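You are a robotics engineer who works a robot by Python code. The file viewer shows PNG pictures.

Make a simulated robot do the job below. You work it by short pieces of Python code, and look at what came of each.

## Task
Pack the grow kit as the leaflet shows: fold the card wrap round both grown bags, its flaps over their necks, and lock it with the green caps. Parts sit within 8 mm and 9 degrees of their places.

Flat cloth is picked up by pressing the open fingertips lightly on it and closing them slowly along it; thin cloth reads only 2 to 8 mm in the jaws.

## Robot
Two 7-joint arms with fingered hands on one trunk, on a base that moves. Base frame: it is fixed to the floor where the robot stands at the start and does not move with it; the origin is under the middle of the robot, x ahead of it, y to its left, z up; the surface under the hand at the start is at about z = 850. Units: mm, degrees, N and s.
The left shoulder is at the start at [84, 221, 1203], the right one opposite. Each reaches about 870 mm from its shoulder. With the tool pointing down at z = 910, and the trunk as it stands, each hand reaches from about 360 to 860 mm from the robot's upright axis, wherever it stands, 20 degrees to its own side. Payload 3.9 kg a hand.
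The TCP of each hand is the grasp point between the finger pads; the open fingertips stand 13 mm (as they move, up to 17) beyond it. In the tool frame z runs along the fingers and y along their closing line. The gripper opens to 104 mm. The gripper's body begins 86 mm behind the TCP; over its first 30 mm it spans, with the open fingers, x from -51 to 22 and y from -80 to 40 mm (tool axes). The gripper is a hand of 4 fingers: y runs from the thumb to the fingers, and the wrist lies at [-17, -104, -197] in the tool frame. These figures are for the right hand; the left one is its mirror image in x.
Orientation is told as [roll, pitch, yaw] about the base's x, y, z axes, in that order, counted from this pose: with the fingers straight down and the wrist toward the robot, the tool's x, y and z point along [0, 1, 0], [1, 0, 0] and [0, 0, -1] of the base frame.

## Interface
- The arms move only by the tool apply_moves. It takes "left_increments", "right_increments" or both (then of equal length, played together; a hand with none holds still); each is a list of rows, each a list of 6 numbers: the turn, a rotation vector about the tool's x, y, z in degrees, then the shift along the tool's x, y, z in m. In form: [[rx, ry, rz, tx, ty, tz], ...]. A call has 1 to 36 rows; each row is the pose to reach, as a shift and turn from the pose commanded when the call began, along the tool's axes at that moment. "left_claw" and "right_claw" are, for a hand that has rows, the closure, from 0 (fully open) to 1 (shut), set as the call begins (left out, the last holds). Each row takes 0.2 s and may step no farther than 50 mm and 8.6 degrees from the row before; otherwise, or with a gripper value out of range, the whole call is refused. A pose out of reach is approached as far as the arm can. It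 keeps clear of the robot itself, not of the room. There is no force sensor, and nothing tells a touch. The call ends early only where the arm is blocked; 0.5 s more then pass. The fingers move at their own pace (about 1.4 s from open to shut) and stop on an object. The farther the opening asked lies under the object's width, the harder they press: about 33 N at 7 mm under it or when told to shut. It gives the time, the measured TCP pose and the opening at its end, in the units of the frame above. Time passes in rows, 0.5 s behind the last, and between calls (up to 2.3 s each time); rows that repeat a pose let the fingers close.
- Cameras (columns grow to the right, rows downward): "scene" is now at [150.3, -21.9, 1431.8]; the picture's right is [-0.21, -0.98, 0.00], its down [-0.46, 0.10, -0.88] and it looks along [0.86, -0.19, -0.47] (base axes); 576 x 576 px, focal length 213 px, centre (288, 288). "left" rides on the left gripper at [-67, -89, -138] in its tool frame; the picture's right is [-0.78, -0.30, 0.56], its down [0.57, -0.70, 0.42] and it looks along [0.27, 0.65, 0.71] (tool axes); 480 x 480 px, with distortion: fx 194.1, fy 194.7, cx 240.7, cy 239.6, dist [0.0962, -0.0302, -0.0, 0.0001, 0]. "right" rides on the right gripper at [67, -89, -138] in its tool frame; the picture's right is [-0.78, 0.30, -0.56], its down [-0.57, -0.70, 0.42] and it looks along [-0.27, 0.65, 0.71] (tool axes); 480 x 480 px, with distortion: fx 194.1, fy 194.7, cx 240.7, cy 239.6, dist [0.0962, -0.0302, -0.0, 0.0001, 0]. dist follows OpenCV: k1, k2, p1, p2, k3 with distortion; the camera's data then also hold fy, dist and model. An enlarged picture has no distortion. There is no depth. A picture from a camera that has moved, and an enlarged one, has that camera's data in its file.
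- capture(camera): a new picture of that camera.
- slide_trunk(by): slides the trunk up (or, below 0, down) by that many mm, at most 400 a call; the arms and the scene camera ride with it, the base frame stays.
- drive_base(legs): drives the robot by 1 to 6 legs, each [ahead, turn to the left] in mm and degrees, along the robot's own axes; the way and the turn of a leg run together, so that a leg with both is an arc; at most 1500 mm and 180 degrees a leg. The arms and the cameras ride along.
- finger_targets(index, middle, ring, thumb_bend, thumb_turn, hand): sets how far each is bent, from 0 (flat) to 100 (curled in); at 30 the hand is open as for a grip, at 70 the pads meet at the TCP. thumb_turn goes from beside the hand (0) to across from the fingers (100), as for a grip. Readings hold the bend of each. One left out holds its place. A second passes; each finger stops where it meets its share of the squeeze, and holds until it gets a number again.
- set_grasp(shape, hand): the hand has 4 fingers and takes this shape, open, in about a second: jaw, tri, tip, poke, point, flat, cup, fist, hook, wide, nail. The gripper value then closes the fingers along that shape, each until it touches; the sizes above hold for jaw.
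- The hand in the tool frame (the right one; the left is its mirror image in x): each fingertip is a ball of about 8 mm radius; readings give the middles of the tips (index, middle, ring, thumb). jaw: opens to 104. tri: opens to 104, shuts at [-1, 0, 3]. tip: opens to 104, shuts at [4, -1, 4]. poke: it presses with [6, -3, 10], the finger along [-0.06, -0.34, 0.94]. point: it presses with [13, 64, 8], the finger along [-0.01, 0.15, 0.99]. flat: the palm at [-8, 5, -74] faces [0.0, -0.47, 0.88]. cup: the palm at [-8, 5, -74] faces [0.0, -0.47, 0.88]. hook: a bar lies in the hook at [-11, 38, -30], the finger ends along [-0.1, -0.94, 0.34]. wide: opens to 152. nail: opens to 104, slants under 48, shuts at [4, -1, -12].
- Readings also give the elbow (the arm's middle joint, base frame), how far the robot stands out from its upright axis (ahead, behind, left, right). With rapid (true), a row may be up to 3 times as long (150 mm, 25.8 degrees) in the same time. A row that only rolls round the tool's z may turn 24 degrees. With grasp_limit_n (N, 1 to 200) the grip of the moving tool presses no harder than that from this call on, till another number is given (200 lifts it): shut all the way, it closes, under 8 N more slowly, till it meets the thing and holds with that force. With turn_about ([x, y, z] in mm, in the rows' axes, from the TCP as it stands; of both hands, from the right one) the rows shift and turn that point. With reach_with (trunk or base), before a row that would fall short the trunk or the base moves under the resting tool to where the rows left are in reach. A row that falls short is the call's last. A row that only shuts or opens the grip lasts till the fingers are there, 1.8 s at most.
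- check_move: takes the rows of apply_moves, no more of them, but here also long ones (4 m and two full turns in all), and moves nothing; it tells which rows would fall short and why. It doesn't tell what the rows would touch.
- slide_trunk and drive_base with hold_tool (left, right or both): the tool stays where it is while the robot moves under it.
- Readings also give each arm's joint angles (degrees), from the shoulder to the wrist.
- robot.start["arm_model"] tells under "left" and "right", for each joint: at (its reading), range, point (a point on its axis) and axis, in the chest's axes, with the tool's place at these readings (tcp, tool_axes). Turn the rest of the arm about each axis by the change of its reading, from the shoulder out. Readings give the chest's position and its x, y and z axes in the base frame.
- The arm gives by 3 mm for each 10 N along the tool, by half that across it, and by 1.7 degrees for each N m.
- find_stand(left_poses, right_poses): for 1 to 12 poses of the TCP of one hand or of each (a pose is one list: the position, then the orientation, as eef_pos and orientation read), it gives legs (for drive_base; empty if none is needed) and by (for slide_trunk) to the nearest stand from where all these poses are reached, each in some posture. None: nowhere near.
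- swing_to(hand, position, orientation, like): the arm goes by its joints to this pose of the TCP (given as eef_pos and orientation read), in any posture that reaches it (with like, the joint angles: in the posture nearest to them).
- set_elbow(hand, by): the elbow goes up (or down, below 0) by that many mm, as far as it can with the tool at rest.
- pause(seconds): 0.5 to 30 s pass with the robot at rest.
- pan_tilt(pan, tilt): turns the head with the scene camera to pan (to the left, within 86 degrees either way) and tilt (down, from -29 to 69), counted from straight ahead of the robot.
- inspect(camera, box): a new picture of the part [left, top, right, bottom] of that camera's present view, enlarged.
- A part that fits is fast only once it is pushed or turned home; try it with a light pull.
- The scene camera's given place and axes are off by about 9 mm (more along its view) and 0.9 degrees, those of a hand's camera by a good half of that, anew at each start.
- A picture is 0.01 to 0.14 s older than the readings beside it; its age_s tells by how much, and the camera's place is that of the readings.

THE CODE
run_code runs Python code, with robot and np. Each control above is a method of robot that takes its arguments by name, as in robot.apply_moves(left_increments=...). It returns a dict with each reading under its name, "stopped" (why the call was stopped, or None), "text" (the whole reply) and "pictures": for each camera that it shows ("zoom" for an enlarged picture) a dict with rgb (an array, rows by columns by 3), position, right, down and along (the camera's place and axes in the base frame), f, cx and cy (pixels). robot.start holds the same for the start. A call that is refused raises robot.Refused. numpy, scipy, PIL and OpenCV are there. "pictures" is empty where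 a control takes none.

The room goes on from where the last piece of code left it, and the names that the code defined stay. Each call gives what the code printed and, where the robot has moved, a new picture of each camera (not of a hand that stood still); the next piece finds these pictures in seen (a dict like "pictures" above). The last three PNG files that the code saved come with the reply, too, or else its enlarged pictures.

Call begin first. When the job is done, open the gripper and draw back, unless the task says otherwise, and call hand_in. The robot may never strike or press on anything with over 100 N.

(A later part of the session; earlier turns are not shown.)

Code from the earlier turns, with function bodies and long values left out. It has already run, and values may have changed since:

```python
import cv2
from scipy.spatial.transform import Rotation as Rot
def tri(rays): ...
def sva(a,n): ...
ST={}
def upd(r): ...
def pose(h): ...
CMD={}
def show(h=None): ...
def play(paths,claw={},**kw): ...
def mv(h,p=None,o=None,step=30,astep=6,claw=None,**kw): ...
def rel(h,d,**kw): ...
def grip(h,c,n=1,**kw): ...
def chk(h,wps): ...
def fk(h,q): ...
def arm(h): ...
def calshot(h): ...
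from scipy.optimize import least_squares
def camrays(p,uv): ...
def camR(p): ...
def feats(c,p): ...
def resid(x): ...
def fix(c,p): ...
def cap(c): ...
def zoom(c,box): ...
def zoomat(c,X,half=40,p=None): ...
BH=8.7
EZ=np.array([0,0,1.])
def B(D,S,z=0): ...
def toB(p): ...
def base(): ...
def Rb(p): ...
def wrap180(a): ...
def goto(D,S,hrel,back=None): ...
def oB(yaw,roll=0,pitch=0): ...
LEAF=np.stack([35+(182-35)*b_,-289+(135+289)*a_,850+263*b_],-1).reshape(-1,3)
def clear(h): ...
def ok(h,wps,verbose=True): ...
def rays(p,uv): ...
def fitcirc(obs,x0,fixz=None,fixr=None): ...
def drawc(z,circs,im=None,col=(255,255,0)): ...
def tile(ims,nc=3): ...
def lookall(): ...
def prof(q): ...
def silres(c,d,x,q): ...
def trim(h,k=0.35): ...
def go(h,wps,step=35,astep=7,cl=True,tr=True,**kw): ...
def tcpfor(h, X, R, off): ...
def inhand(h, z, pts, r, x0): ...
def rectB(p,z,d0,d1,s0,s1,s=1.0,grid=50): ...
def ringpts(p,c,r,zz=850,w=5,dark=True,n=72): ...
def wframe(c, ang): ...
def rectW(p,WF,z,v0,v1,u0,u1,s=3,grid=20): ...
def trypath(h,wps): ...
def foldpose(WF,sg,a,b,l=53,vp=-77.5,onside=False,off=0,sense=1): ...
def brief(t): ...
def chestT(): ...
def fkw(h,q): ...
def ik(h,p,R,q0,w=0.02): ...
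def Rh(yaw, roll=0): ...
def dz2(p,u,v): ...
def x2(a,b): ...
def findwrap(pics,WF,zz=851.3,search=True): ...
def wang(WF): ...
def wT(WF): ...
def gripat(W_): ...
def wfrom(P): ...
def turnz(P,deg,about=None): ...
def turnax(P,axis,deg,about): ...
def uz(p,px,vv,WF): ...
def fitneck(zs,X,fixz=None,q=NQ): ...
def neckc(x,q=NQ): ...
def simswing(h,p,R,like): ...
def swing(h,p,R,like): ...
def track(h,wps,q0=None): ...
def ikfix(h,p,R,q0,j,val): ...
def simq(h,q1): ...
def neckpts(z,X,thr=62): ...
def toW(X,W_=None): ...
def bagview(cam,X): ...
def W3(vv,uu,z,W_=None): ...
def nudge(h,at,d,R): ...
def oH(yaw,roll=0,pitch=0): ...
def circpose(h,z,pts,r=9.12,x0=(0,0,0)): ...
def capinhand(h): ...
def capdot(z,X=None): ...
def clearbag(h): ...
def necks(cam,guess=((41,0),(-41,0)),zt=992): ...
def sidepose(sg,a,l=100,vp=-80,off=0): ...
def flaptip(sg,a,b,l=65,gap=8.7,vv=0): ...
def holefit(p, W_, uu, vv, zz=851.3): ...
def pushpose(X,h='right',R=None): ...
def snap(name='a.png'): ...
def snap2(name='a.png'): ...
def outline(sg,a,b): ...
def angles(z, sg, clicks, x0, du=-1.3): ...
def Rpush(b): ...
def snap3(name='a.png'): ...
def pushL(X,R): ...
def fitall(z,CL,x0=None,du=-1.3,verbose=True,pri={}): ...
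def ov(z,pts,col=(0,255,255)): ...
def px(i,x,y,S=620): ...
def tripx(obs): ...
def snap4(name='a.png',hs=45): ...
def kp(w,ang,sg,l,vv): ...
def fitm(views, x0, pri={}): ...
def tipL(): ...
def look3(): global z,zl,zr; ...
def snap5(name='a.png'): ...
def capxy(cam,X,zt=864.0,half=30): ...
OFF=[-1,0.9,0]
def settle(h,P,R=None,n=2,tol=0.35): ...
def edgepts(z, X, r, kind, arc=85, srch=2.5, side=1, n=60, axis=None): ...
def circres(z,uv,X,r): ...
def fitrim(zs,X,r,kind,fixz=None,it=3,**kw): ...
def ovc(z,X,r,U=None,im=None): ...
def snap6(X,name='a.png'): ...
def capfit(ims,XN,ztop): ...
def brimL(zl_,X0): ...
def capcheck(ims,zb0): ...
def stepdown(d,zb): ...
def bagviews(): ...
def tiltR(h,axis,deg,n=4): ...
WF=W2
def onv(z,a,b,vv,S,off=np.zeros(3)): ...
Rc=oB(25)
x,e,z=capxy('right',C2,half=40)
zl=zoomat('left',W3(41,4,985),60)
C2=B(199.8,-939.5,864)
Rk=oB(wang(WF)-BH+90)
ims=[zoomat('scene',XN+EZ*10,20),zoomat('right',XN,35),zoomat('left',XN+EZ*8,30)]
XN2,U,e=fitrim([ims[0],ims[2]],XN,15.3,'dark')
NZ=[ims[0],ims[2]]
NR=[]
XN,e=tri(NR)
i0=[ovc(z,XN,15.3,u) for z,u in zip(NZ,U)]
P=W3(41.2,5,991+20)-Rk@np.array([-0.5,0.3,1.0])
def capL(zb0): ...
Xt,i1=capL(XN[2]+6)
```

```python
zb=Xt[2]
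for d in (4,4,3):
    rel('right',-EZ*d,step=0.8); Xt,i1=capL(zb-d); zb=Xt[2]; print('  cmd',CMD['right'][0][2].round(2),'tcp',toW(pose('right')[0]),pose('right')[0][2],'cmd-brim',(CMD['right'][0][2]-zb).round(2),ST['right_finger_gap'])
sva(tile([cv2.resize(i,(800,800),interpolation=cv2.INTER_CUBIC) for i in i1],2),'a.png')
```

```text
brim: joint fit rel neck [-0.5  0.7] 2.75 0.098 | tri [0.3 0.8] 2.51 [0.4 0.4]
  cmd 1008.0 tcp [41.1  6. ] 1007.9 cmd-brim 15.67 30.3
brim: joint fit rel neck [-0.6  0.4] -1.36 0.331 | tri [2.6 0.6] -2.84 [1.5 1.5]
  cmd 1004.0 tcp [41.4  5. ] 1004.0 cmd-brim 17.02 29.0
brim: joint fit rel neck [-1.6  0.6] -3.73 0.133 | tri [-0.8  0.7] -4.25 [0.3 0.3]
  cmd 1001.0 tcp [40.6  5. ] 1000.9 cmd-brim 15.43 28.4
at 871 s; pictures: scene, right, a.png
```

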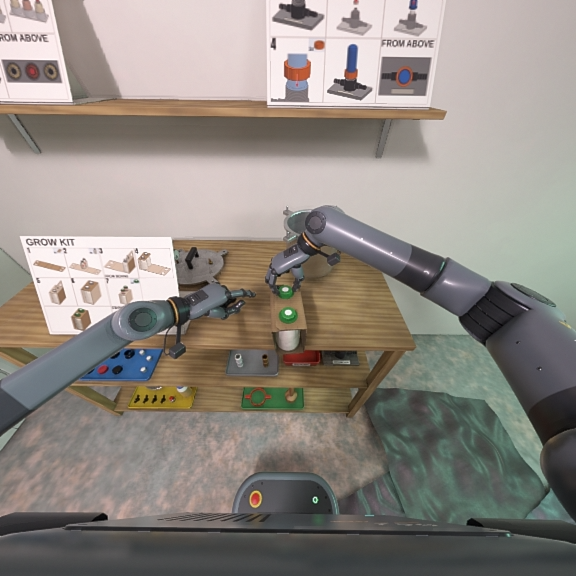

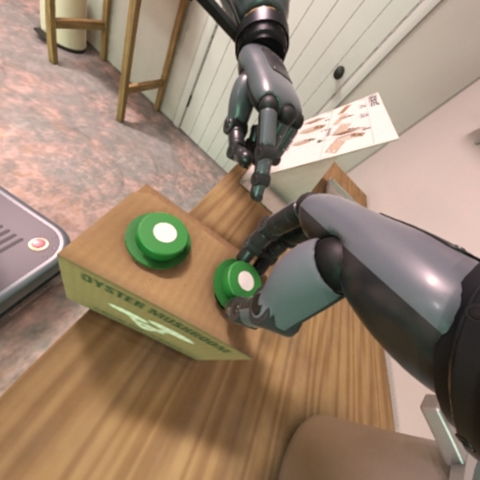

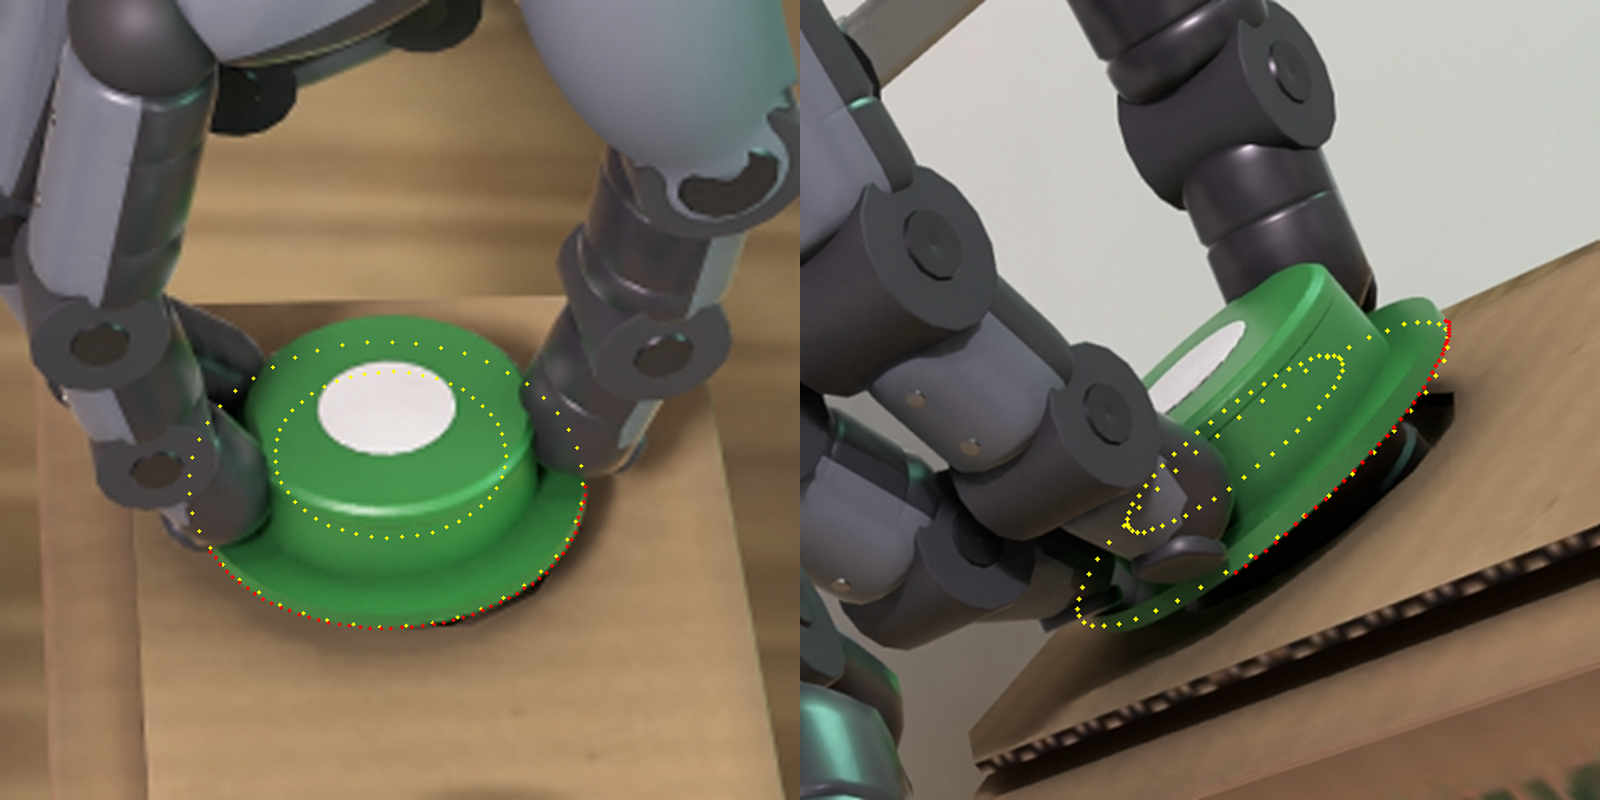

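```python
z1,o=capinhand('right'); print(ST['right_fingertips'])
for d in (3,2,2):
    rel('right',-EZ*d,step=0.8); Xt,i1=capL(zb-d*0.8); zb=Xt[2]; print('  cmd',CMD['right'][0][2].round(2),'tcp',toW(pose('right')[0]),pose('right')[0][2],'cmd-brim',(CMD['right'][0][2]-zb).round(2),ST['right_finger_gap'])
z1,o=capinhand('right')
sva(tile([cv2.resize(i,(640,640),interpolation=cv2.INTER_CUBIC) for i in i1+[z1['rgb']]],3),'a.png')
```

```text
cap in hand (centre, axis lean x,y deg) (array([-1. ,  1.1,  1.4]), array([ 2.8, -1.2]), 0.024)
[[8.3, 21.8, 4.5], [-11.0, 22.3, 4.1], [-29.4, -3.8, -64.8], [-0.6, -25.7, 2.9]]
brim: joint fit rel neck [-1.5  0.9] -6.56 0.157 | tri [-0.9  0.9] -6.96 [0.3 0.3]
  cmd 998.0 tcp [40.3  5.7] 997.9 cmd-brim 15.14 28.4
brim: joint fit rel neck [-1.3  0.3] -8.8 0.124 | tri [-0.7  0.3] -9.16 [0.3 0.3]
  cmd 996.0 tcp [41.2  4.4] 995.8 cmd-brim 15.34 28.7
brim: joint fit rel neck [-1.   0.2] -10.06 0.081 | tri [-0.5  0.2] -10.33 [0.2 0.2]
  cmd 994.0 tcp [41.2  4.9] 995.4 cmd-brim 14.51 28.7
cap in hand (centre, axis lean x,y deg) (array([0.2, 1.2, 1.1]), array([ 1.1, -1. ]), 0.022)
at 874 s; pictures: scene, right, a.png
```

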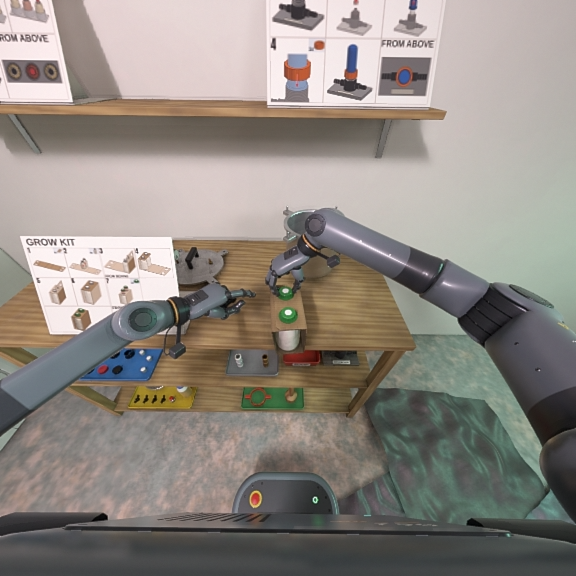

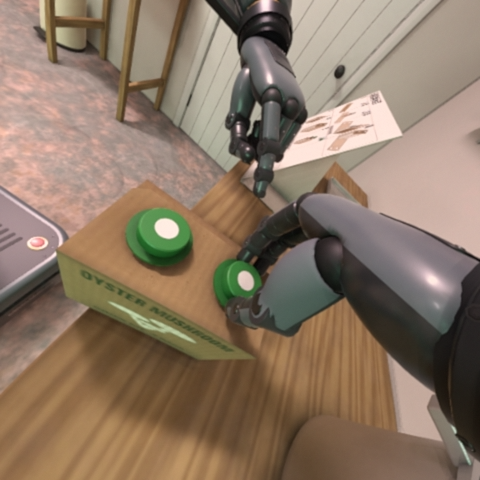

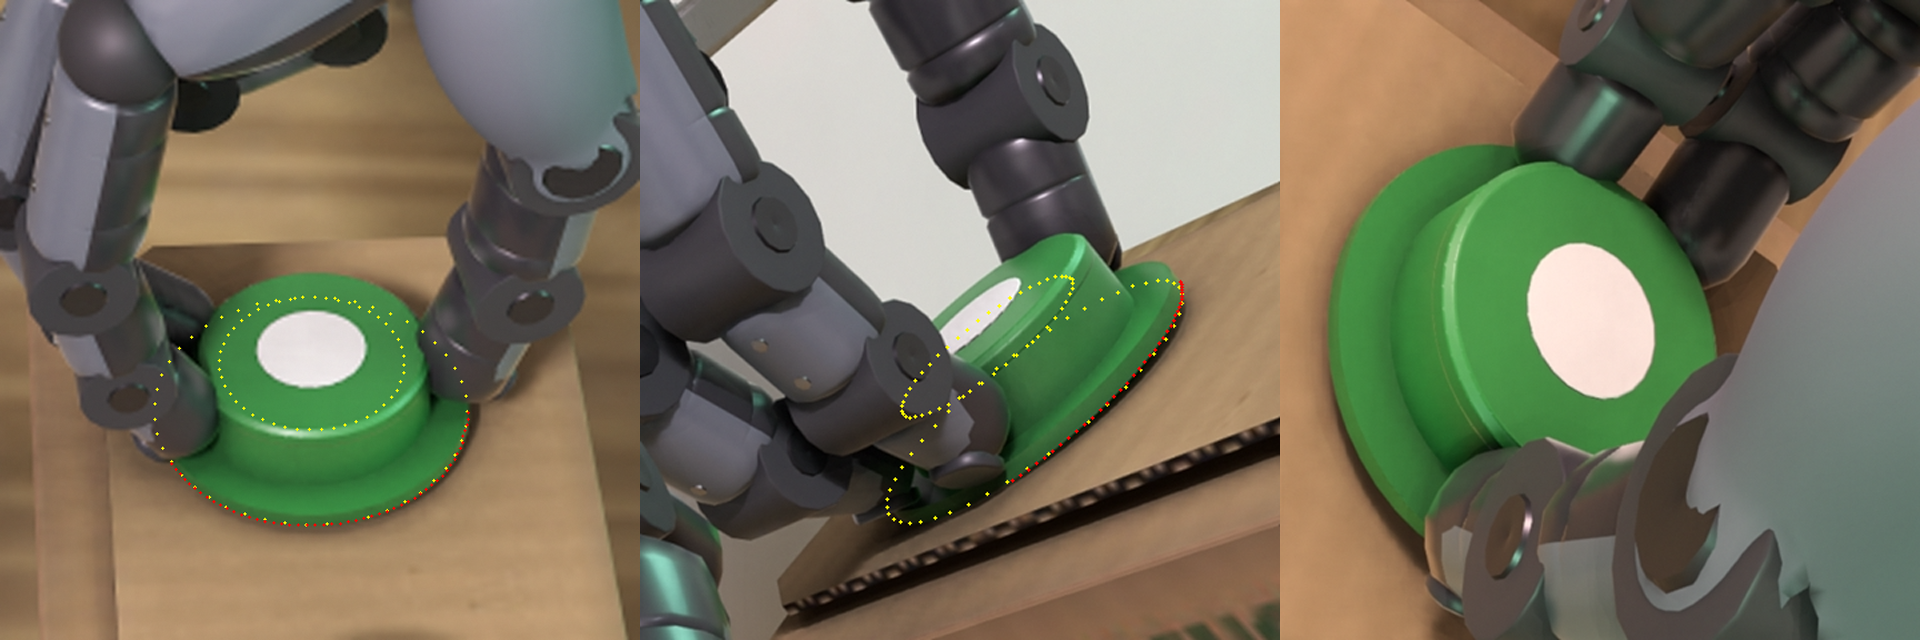

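```python
for d in (1.5,2):
    rel('right',-EZ*d,step=0.6); Xt,i1=capL(zb-d*0.3); zb=Xt[2]; print('  cmd',CMD['right'][0][2].round(2),'tcp',toW(pose('right')[0]),pose('right')[0][2],'cmd-brim',(CMD['right'][0][2]-zb).round(2),ST['right_finger_gap'])
z1,o=capinhand('right')
rel('right',EZ*4.5,step=0.8); Xt,i1=capL(zb); zb=Xt[2]; print('  cmd',CMD['right'][0][2].round(2),'tcp',toW(pose('right')[0]),pose('right')[0][2],ST['right_finger_gap'])
z1,o=capinhand('right')
zl_=zoomat('left',W3(-41,4,985),40); Xn,U,e=fitrim([zoomat('scene',W3(-41,4,985),16),zl_],W3(-39,3,979),26.2,'green',arc=88,side=-1); print('near brim',toW(Xn),Xn[2],'far',zb)
sva(tile([cv2.resize(i,(640,640),interpolation=cv2.INTER_CUBIC) for i in i1+[z1['rgb']]],3),'a.png')
```

```text
brim: joint fit rel neck [-1.2  0.4] -10.45 0.052 | tri [-0.9  0.4] -10.64 [0.2 0.2]
  cmd 992.5 tcp [41.5  6.2] 995.9 cmd-brim 13.31 28.3
brim: joint fit rel neck [-0.1  0.2] -12.05 0.066 | tri [0.9 0.3] -12.56 [0.4 0.4]
  cmd 990.5 tcp [41.7  6.3] 995.8 cmd-brim 13.24 28.3
cap in hand (centre, axis lean x,y deg) (array([ 1.4, -1.2,  2.3]), array([-0.2, -0.4]), 0.02)
brim: joint fit rel neck [0.2 0.1] -12.29 0.073 | tri [1.  0.2] -12.72 [0.4 0.4]
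  cmd 995.0 tcp [41.6  5.8] 996.2 28.4
cap in hand (centre, axis lean x,y deg) (array([ 1. , -0.6,  2.6]), array([-71.7,  75.7]), 0.019)
near brim [-39.    2.4] 977.2364186849169 far 977.1054086905307
at 877 s; pictures: scene, a.png
```

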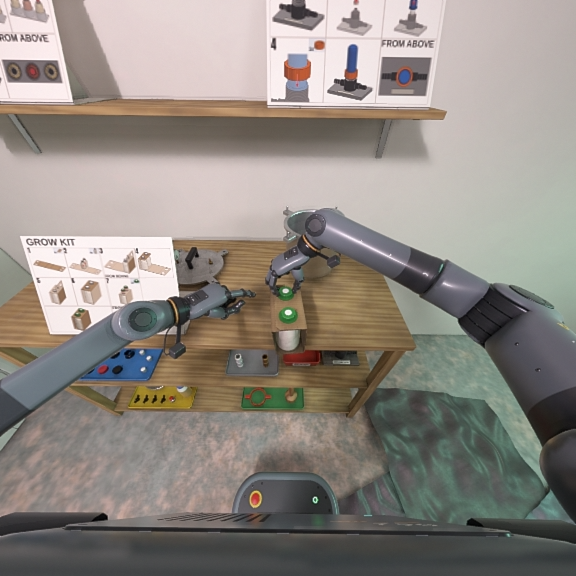

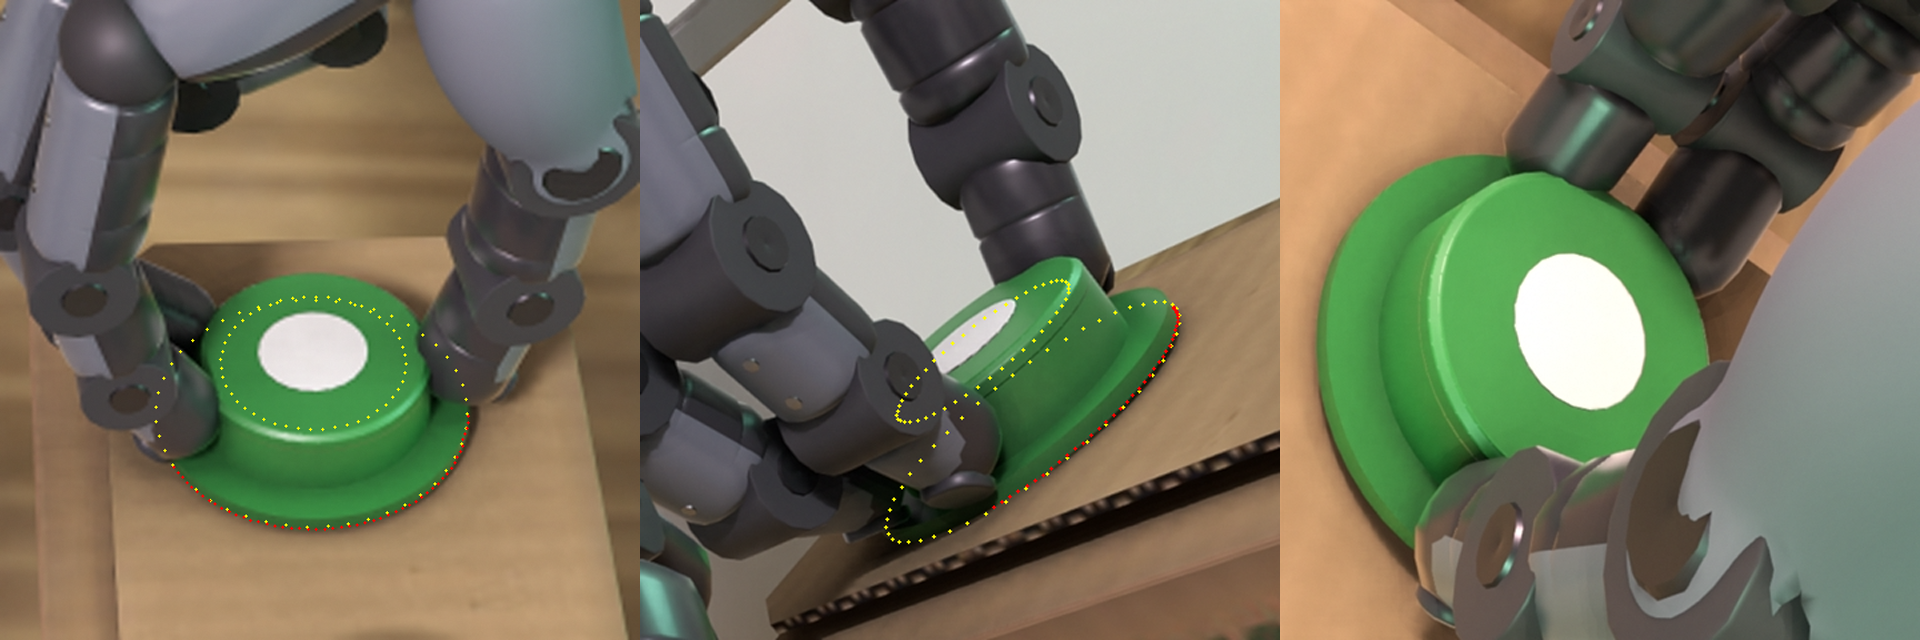

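```python
def leanW(z,X,r=9.12):
    cd=capdot(z,X); o=np.array(z['position']); d=rays(z,cd)
    def f(x):
        n=EZ+x[3]*WF[2]+x[4]*WF[1]; n=n/np.linalg.norm(n); C=X+x[:3]
        P=o+d*(((C-o)@n)/(d@n))[:,None]; return np.linalg.norm(P-C,axis=1)-r
    s=least_squares(f,np.zeros(5),loss='soft_l1',f_scale=0.1,bounds=([-15]*3+[-.25]*2,[15]*3+[.25]*2)); C=X+s.x[:3]
    return toW(C),C[2].round(1),'top leans (v,u) deg',np.degrees(s.x[3:]),len(cd)
for nm,X in (('far',W3(41,5,992)),('near',W3(-39,4,992))):
    for cam,hf in (('right',20),('right',26),('scene',8)):
        print(nm,cam,leanW(zoomat(cam,X,hf),X))
show('right')
```

```text
far right (array([41.2,  6. ]), np.float64(993.2), 'top leans (v,u) deg', array([-0.2, -0.2]), 120)
far right (array([41.1,  5.8]), np.float64(993.4), 'top leans (v,u) deg', array([-0.3, -0.3]), 120)
far scene (array([44.4,  2.8]), np.float64(989.3), 'top leans (v,u) deg', array([-0.2,  0.2]), 120)
near right (array([-40.7,   5.1]), np.float64(993.2), 'top leans (v,u) deg', array([-0.3, -0.5]), 120)
near right (array([-40.8,   5.2]), np.float64(993.1), 'top leans (v,u) deg', array([-0.3, -0.6]), 120)
near scene (array([-37.2,   2.2]), np.float64(989.4), 'top leans (v,u) deg', array([-0. ,  0.1]), 120)
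right pos [ 632.6 -516.1  996.2] ori [  0.   -0.3 104. ] gap 28.4 err [0.6 1.3 1.2] elb [ 452.4 -887.6 1175.9] q [ 62.4  38.6 -53.9  89.3  96.2 -69.5 -41.9]
at 877 s; pictures: 1636_zoom.png, 1638_zoom.png, 1640_zoom.png
```

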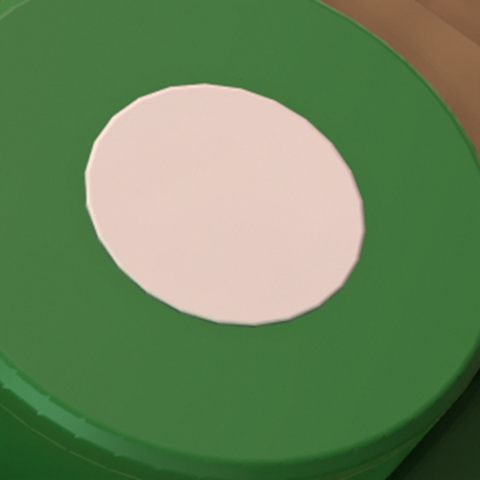

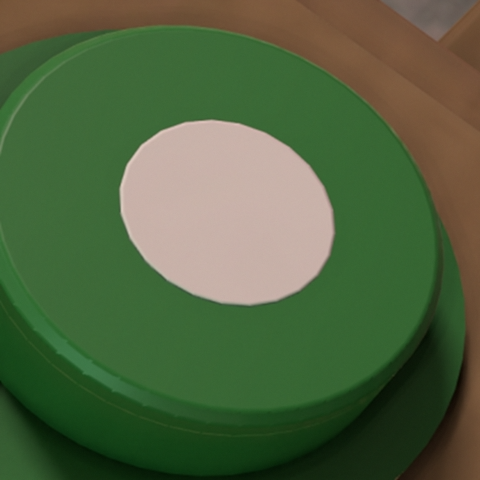

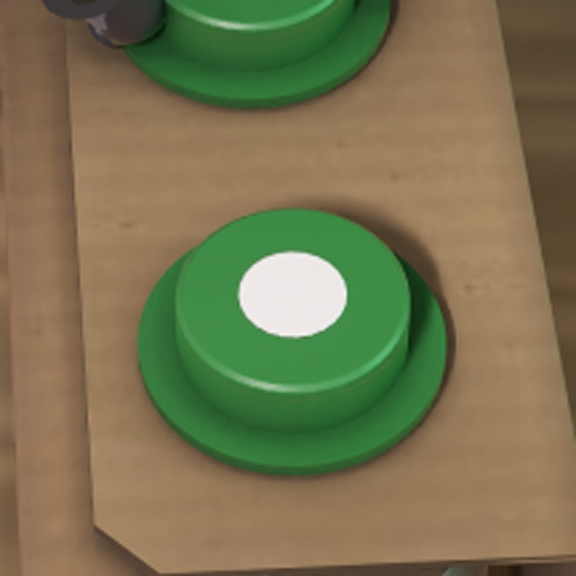

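```python
def farviews(): return [zoomat('left',XN-EZ*8,22),zoomat('scene',W3(-10,0,935),36),zoomat('right',W3(41,0,975),60)]
A=farviews()
rel('right',EZ*5.0,step=0.7); Xt,i1=capL(zb+3); zb=Xt[2]; print('  cmd',CMD['right'][0][2].round(2),'tcp',toW(pose('right')[0]),pose('right')[0][2],ST['right_finger_gap'])
Bv=farviews()
sva(tile([cv2.resize(i['rgb'],(620,620),interpolation=cv2.INTER_CUBIC) for i in A+Bv]),'a.png')
```

```text
brim: joint fit rel neck [-1.7  0.4] -7.46 0.091 | tri [-0.9  0.4] -7.85 [0.4 0.4]
  cmd 1000.0 tcp [40.6  4.7] 998.9 27.8
at 879 s; pictures: scene, a.png
```

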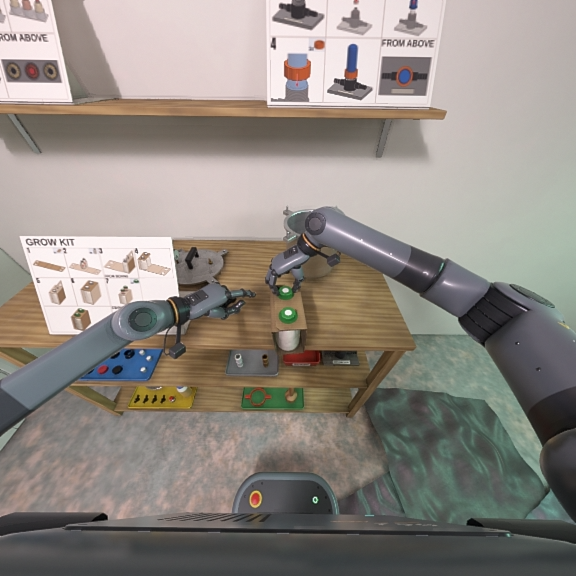

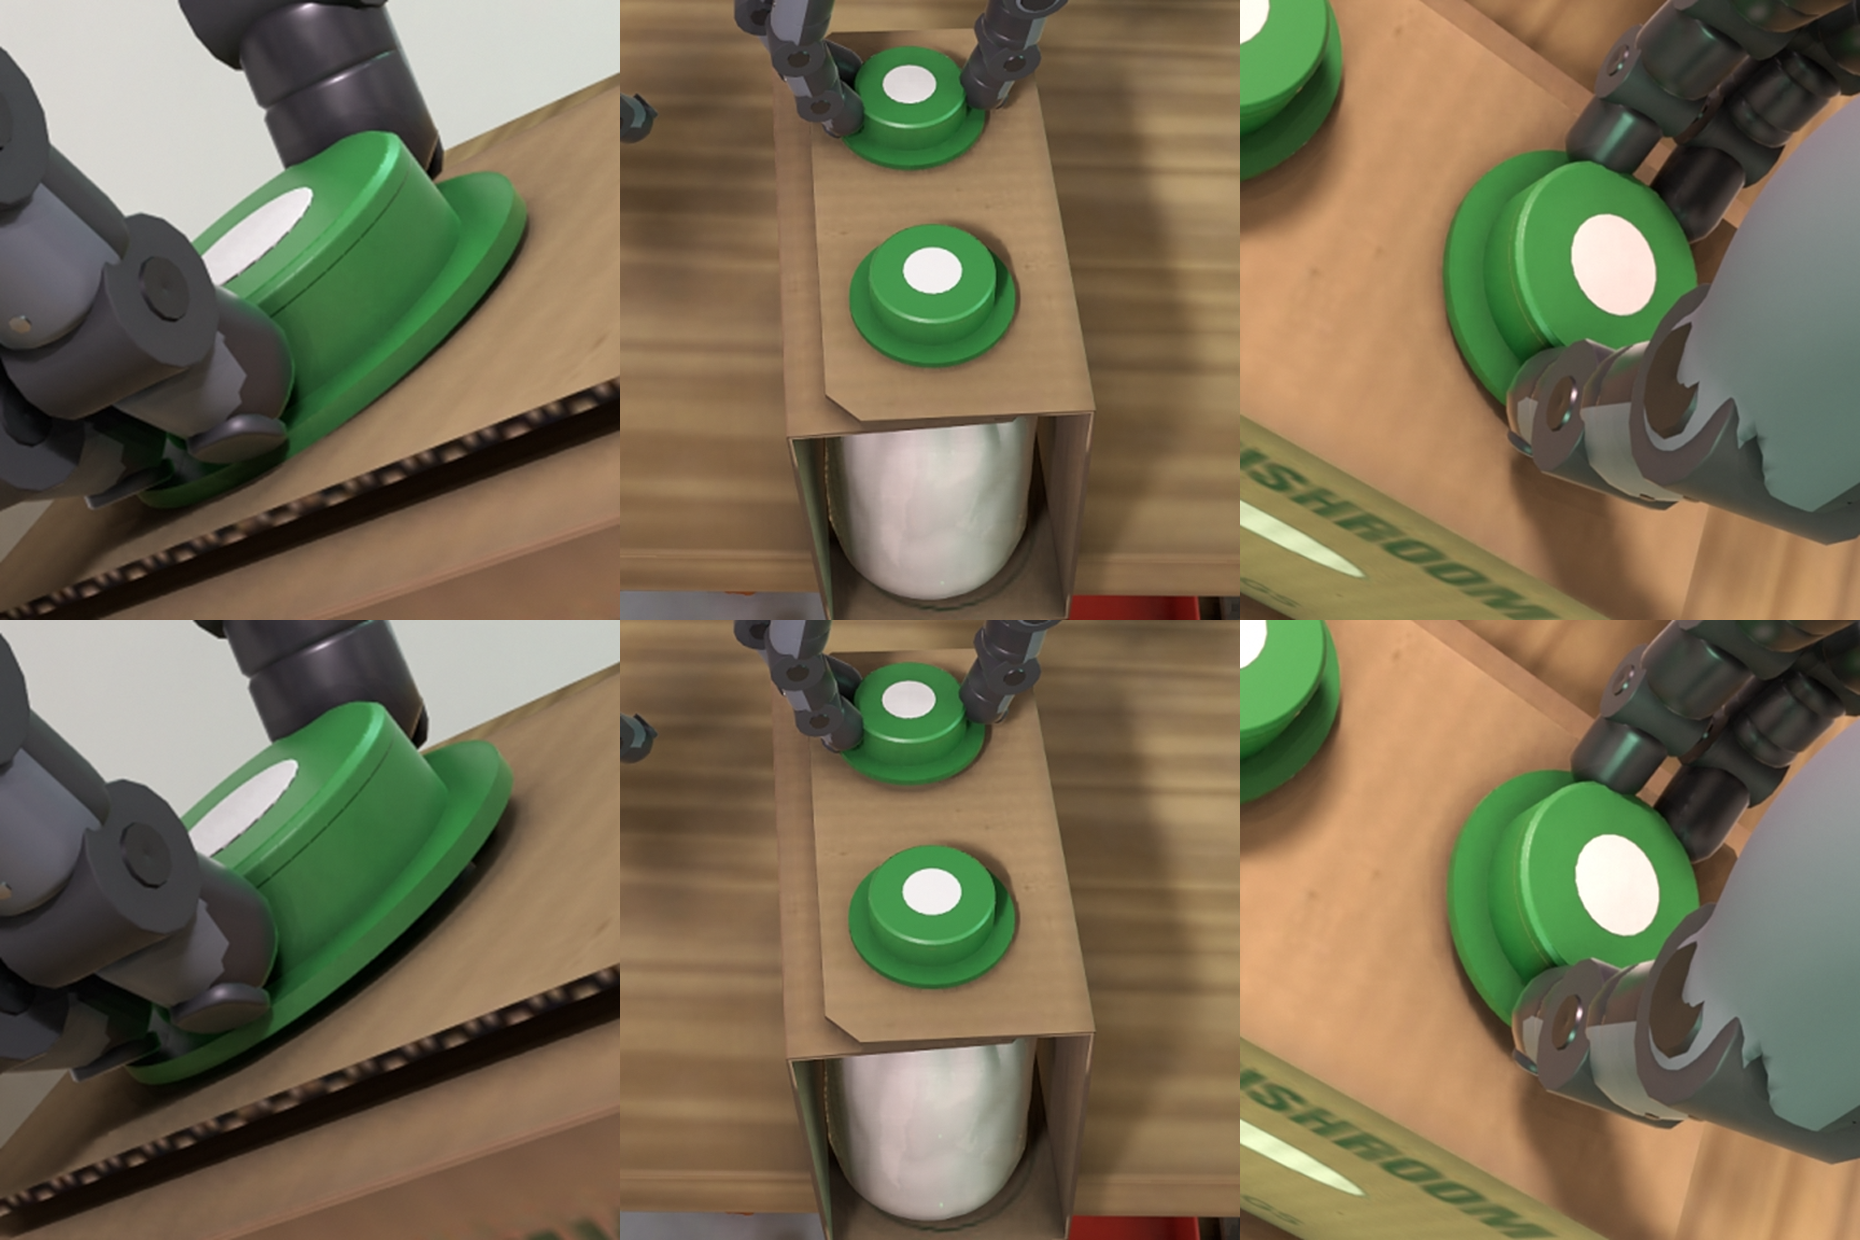

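```python
pl=cap('left'); print(toW(pl['position']),pl['position'][2])
dz=982-pl['position'][2]
go('left',[(CMD['left'][0]+EZ*dz,CMD['left'][1])],step=12); show('left')
def bright(z,g=0.45): return (255*(z['rgb']/255.)**g).astype(np.uint8)
zl=zoomat('left',W3(41,4,981),22); sva(cv2.resize(bright(zl),(1100,1100),interpolation=cv2.INTER_CUBIC),'a.png')
```

```text
[-164.8  217.1] 1063.2522807559349
left TCP(B) [  24.8 -474.1  904.1] elbow [-396.6 -169.8 1060.2] clear leaflet/shelf {'upper': (420, 714), 'fore': (150, 521), 'hand': (119, 480), 'cam': (215, 598)}
left pos [ 544.1 -396.4  904.1] ori [ -0.2 -29.9 -36.2] gap 0.2 err [ 0.1 -1.1 -0.2] elb [  80.3 -161.7 1060.1] q [ -3.9  51.6 -22.9 104.6 -79.7  22.  119.2]
at 881 s; pictures: scene, left, a.png
```

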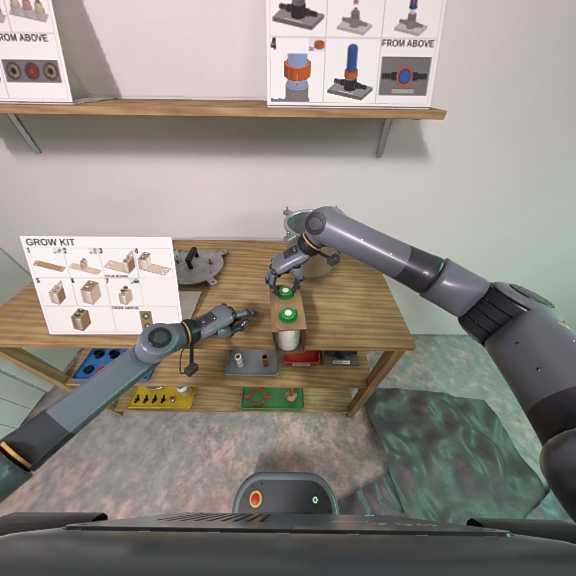

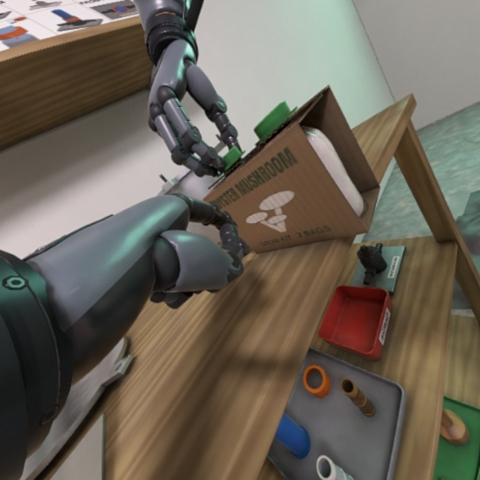

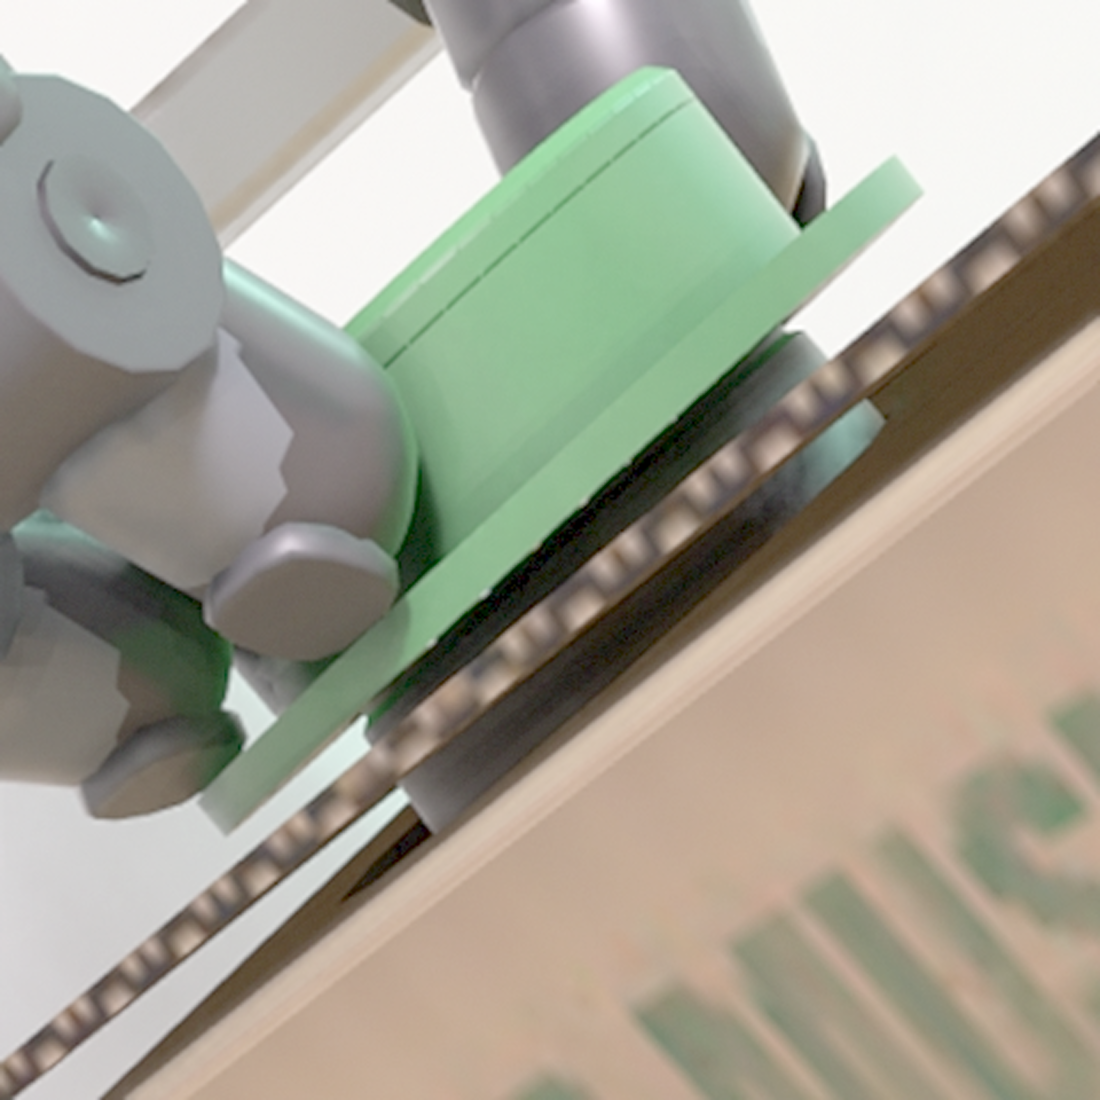

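```python
def tiltP(h,axis,deg,piv,n=6):
    P,R=CMD[h]; path=[]
    for t in np.linspace(0,1,n+1)[1:]:
        Q=Rot.from_rotvec(np.radians(deg*t)*axis).as_matrix(); path.append((piv+Q@(P-piv),Q@R))
    return play({h:path})
X=W3(41,5,995); print('before',leanW(zoomat('right',X,22),X))
piv=CMD['right'][0]-EZ*21
tiltP('right',WF[2],-2.0,piv); print('after',leanW(zoomat('right',X,22),X)); print(leanW(zoomat('scene',X,8),X)); show('right')
zl=zoomat('left',W3(41,4,981),22); zs=zoomat('scene',W3(-10,0,935),44); sva(tile([cv2.resize(i,(800,800),interpolation=cv2.INTER_CUBIC) for i in (bright(zl),zs['rgb'])],2),'a.png')
```

```text
before (array([41.7,  6. ]), np.float64(994.9), 'top leans (v,u) deg', array([1.1, 0.2]), 120)
after (array([40.6,  5.2]), np.float64(996.0), 'top leans (v,u) deg', array([0.6, 2.1]), 120)
(array([45.8,  3.1]), np.float64(990.9), 'top leans (v,u) deg', array([0.8, 2.5]), 120)
right pos [ 632. -517.  999.] ori [ -0.1   2.  104. ] gap 27.7 err [ 0.1 -0.3 -1. ] elb [ 453.8 -887.  1182.8] q [ 63.7  38.3 -54.7  89.4  95.1 -70.6 -40.4]
at 882 s; pictures: scene, a.png
```

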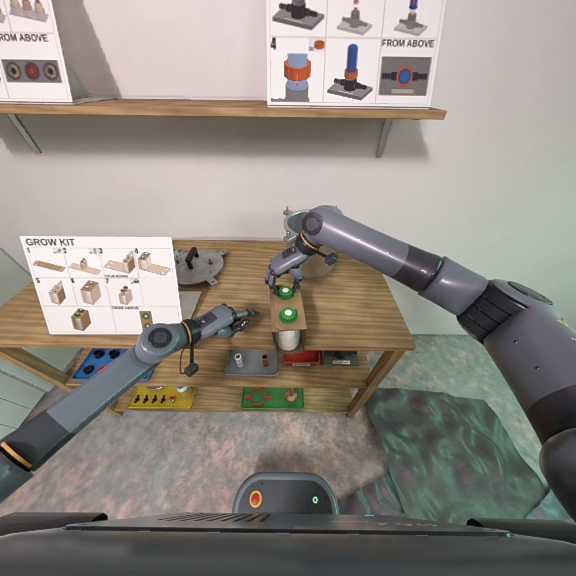

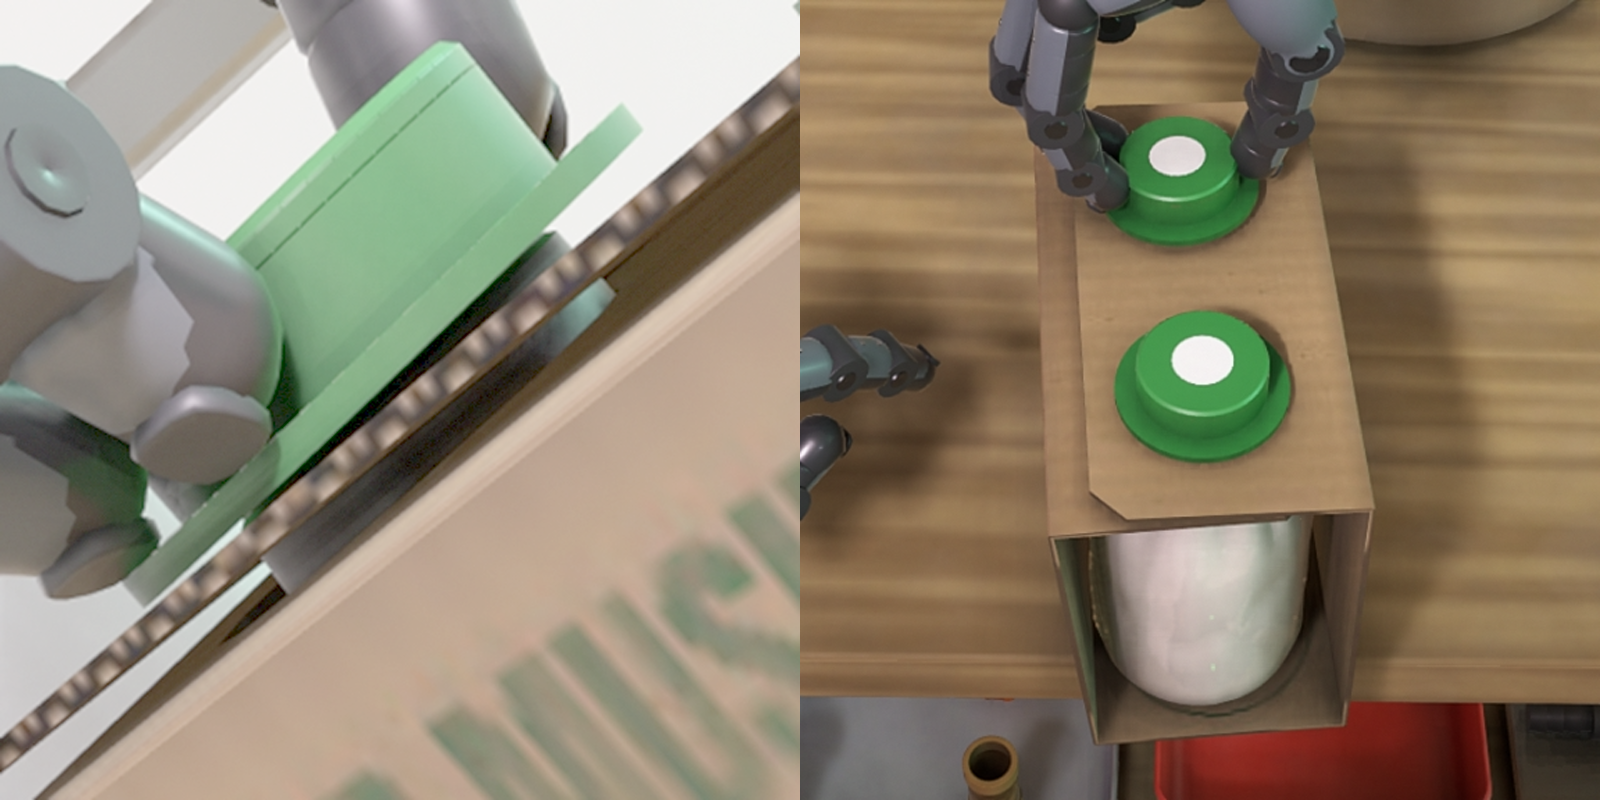

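```python
rel('right',WF[2]*1.2,step=0.4); rel('right',-EZ*4.0,step=0.6); print(toW(pose('right')[0]),pose('right')[0][2],CMD['right'][0][2]); print(leanW(zoomat('right',X,22),X))
grip('right',0.6); grip('right',0.5); rel('right',EZ*12,step=3); mv('right',CMD['right'][0]+EZ*25,Rk,step=10)
def both():
    for nm,X in (('far',W3(41,3,992)),('near',W3(-39,3,992))):
        for cam,hf in (('right',22),('scene',8)):
            try: print(nm,cam,leanW(zoomat(cam,X,hf),X))
            except Exception as ex: print(nm,cam,'no fit')
both()
z=zoomat('scene',W3(-20,0,945),46); sva(cv2.resize(z['rgb'],(1152,1152),interpolation=cv2.INTER_CUBIC),'a.png')
```

```text
[43.   7.1] 996.9 995.987207367401
(array([42.7,  5.4]), np.float64(994.2), 'top leans (v,u) deg', array([0.5, 2.6]), 120)
far right (array([41.1, -0.2]), np.float64(992.3), 'top leans (v,u) deg', array([ 0.3, -0.5]), 120)
far scene (array([44.9, -3.1]), np.float64(989.4), 'top leans (v,u) deg', array([0.2, 0.2]), 120)
near right (array([-40.2,   5.2]), np.float64(991.7), 'top leans (v,u) deg', array([-0.3, -0.7]), 120)
near scene (array([-36.4,   2.2]), np.float64(989.9), 'top leans (v,u) deg', array([0. , 0.1]), 120)
at 889 s; pictures: scene, right, a.png
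```

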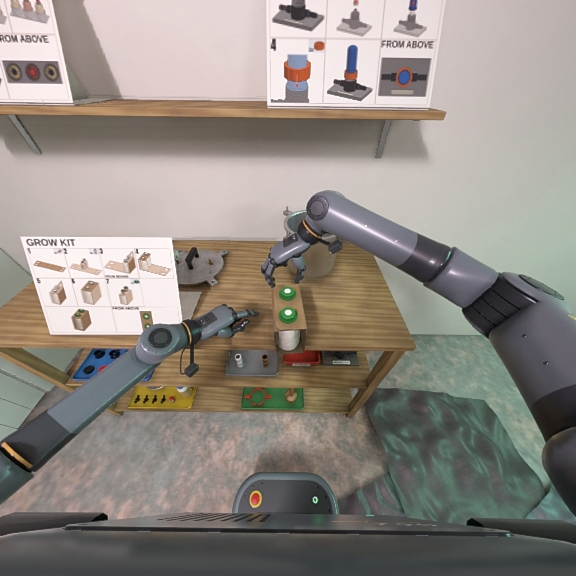

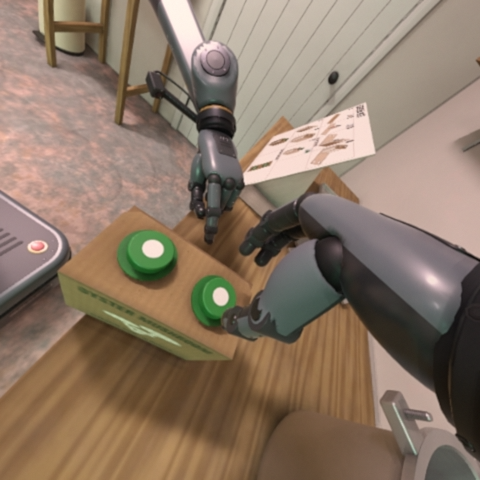

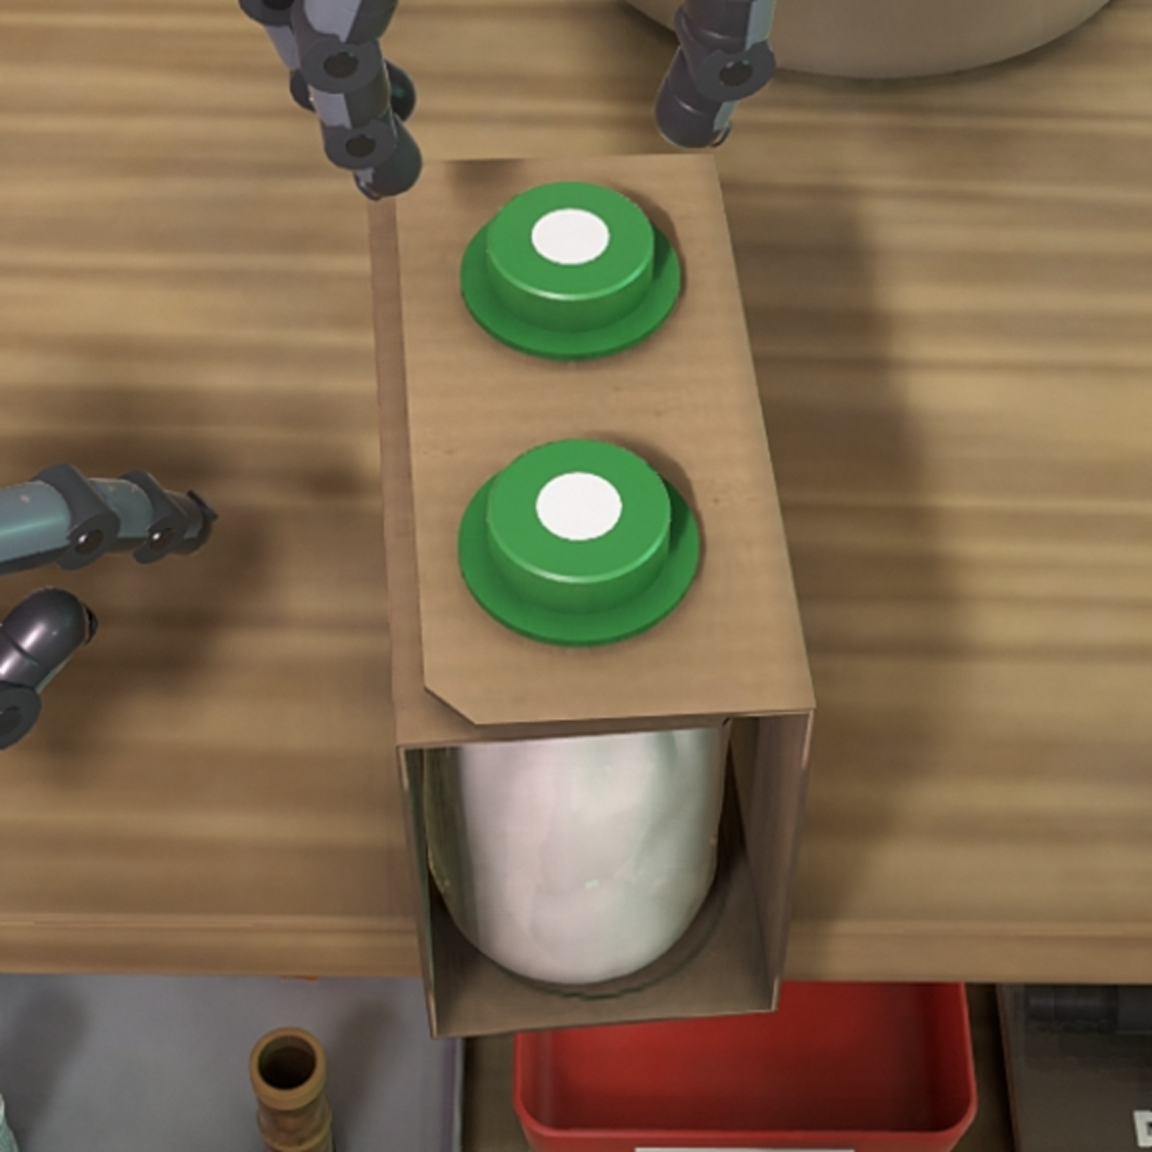

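```python
V=[(z,1152,[(1,0,-83,398,746),(1,'b',-83,433,1036),(-1,'b',-83,775,1010),(-1,0,-83,814,709),(-1,0,83,716,153),(-1,80,-73,426,686),(-1,70,-83,476,723)])]
x,W2=fitm(V,[0,0,0,88,91,90,88],pri={4:(91,1)})
go('right',[(W3(0,-60,1045),Rk),(W3(-110,-150,1020),oB(75,0,-15))],step=20); r=upd(robot.set_grasp(shape='point',hand='right'))
TIPR=np.array(ST['right_fingertips'][0]); TIPL=np.array(ST['left_fingertips'][0]); print(TIPR,TIPL)
KH=wang(WF)-BH
def edgepose(h,vv,zc=905):
    sg=1 if h=='left' else -1; R=oB(KH-sg*65,0,-35); d=R@np.array([0,0.15,0.99]); C=W3(vv,sg*42.3,zc); tip=C+20*d
    return tip-R@(TIPL if h=='left' else TIPR),R
for h in ('left','right'):
    P,R=edgepose(h,-115); print(h,toW(P),P[2],trypath(h,[(P+EZ*40-WF[2]*15,R),(P,R),edgepose(h,-35)]))
    for vv in (-115,-35):
        P,R=edgepose(h,vv); q,e=ik(h,P,R,ST[h+'_joint angles']); pts,t,_=fkw(h,q); X=np.array([toB(pts[3]+(pts[5]-pts[3])*s) for s in np.linspace(0,1,20)])
        print('  ',q,'wrist',toB(pts[5]),'leaf',np.min(np.linalg.norm(X[:,None]-LEAF[None],axis=2)).round(0),'tips',[(toW(P+R@np.array(t_)),(P+R@np.array(t_))[2].round(0)) for t_ in ST[h+'_fingertips']])
```

```text
dv,du,dth [-0.3 -1.5 -0.1] aL,bL,aR,bR [88.4 91.  90.1 87.4] offs [-0.  -0.   0.3] maxres 0.37
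right TCP(B) [  60.1 -673.4 1044.8] elbow [ -174.8 -1009.7  1196.4] clear leaflet/shelf {'upper': (723, 499), 'fore': (459, 249), 'hand': (348, 251), 'cam': (491, 378)}
right TCP(B) [ -42.2 -773.8 1019.3] elbow [ -350.7 -1119.8  1252.9] clear leaflet/shelf {'upper': (737, 656), 'fore': (632, 410), 'hand': (493, 412), 'cam': (626, 526)}
[12.5 64.9 -1.2] [-13.1  62.5   0.4]
left [-119.    81.9] 854.9806523779063 every row is in reach
   [-15.9  37.  -25.  104.2 -71.6  33.   87.3] wrist [-157.5 -364.4  956.1] leaf 232.0 tips [(array([-109.2,   29.8]), np.float64(891.0)), (array([-125. ,  120.8]), np.float64(897.0)), (array([-109.5,  132.8]), np.float64(900.0)), (array([-132.2,   64.7]), np.float64(893.0))]
   [ -2.3  34.4 -25.   91.4 -69.8  36.6  89.6] wrist [ -77.8 -357.3  956.1] leaf 165.0 tips [(array([-29.2,  29.8]), np.float64(891.0)), (array([-45. , 120.8]), np.float64(897.0)), (array([-29.5, 132.8]), np.float64(900.0)), (array([-52.2,  64.7]), np.float64(893.0))]
right [-120.   -82.6] 852.2934256598014 every row is in reach
   [  0.7  57.9 -32.3 115.8 118.2 -31.3 -78.7] wrist [-110.5 -900.4  953.4] leaf 637.0 tips [(array([-109.2,  -29.8]), np.float64(891.0)), (array([-124.9, -120.1]), np.float64(889.0)), (array([-110.8, -131.9]), np.float64(895.0)), (array([-133.6,  -63.9]), np.float64(892.0))]
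   [ 13.6  50.2 -34.8 101.6 117.5 -36.6 -76.5] wrist [ -30.8 -893.3  953.4] leaf 614.0 tips [(array([-29.2, -29.8]), np.float64(891.0)), (array([ -44.9, -120.1]), np.float64(889.0)), (array([ -30.8, -131.9]), np.float64(895.0)), (array([-53.6, -63.9]), np.float64(892.0))]
at 894 s; pictures: scene, right
```

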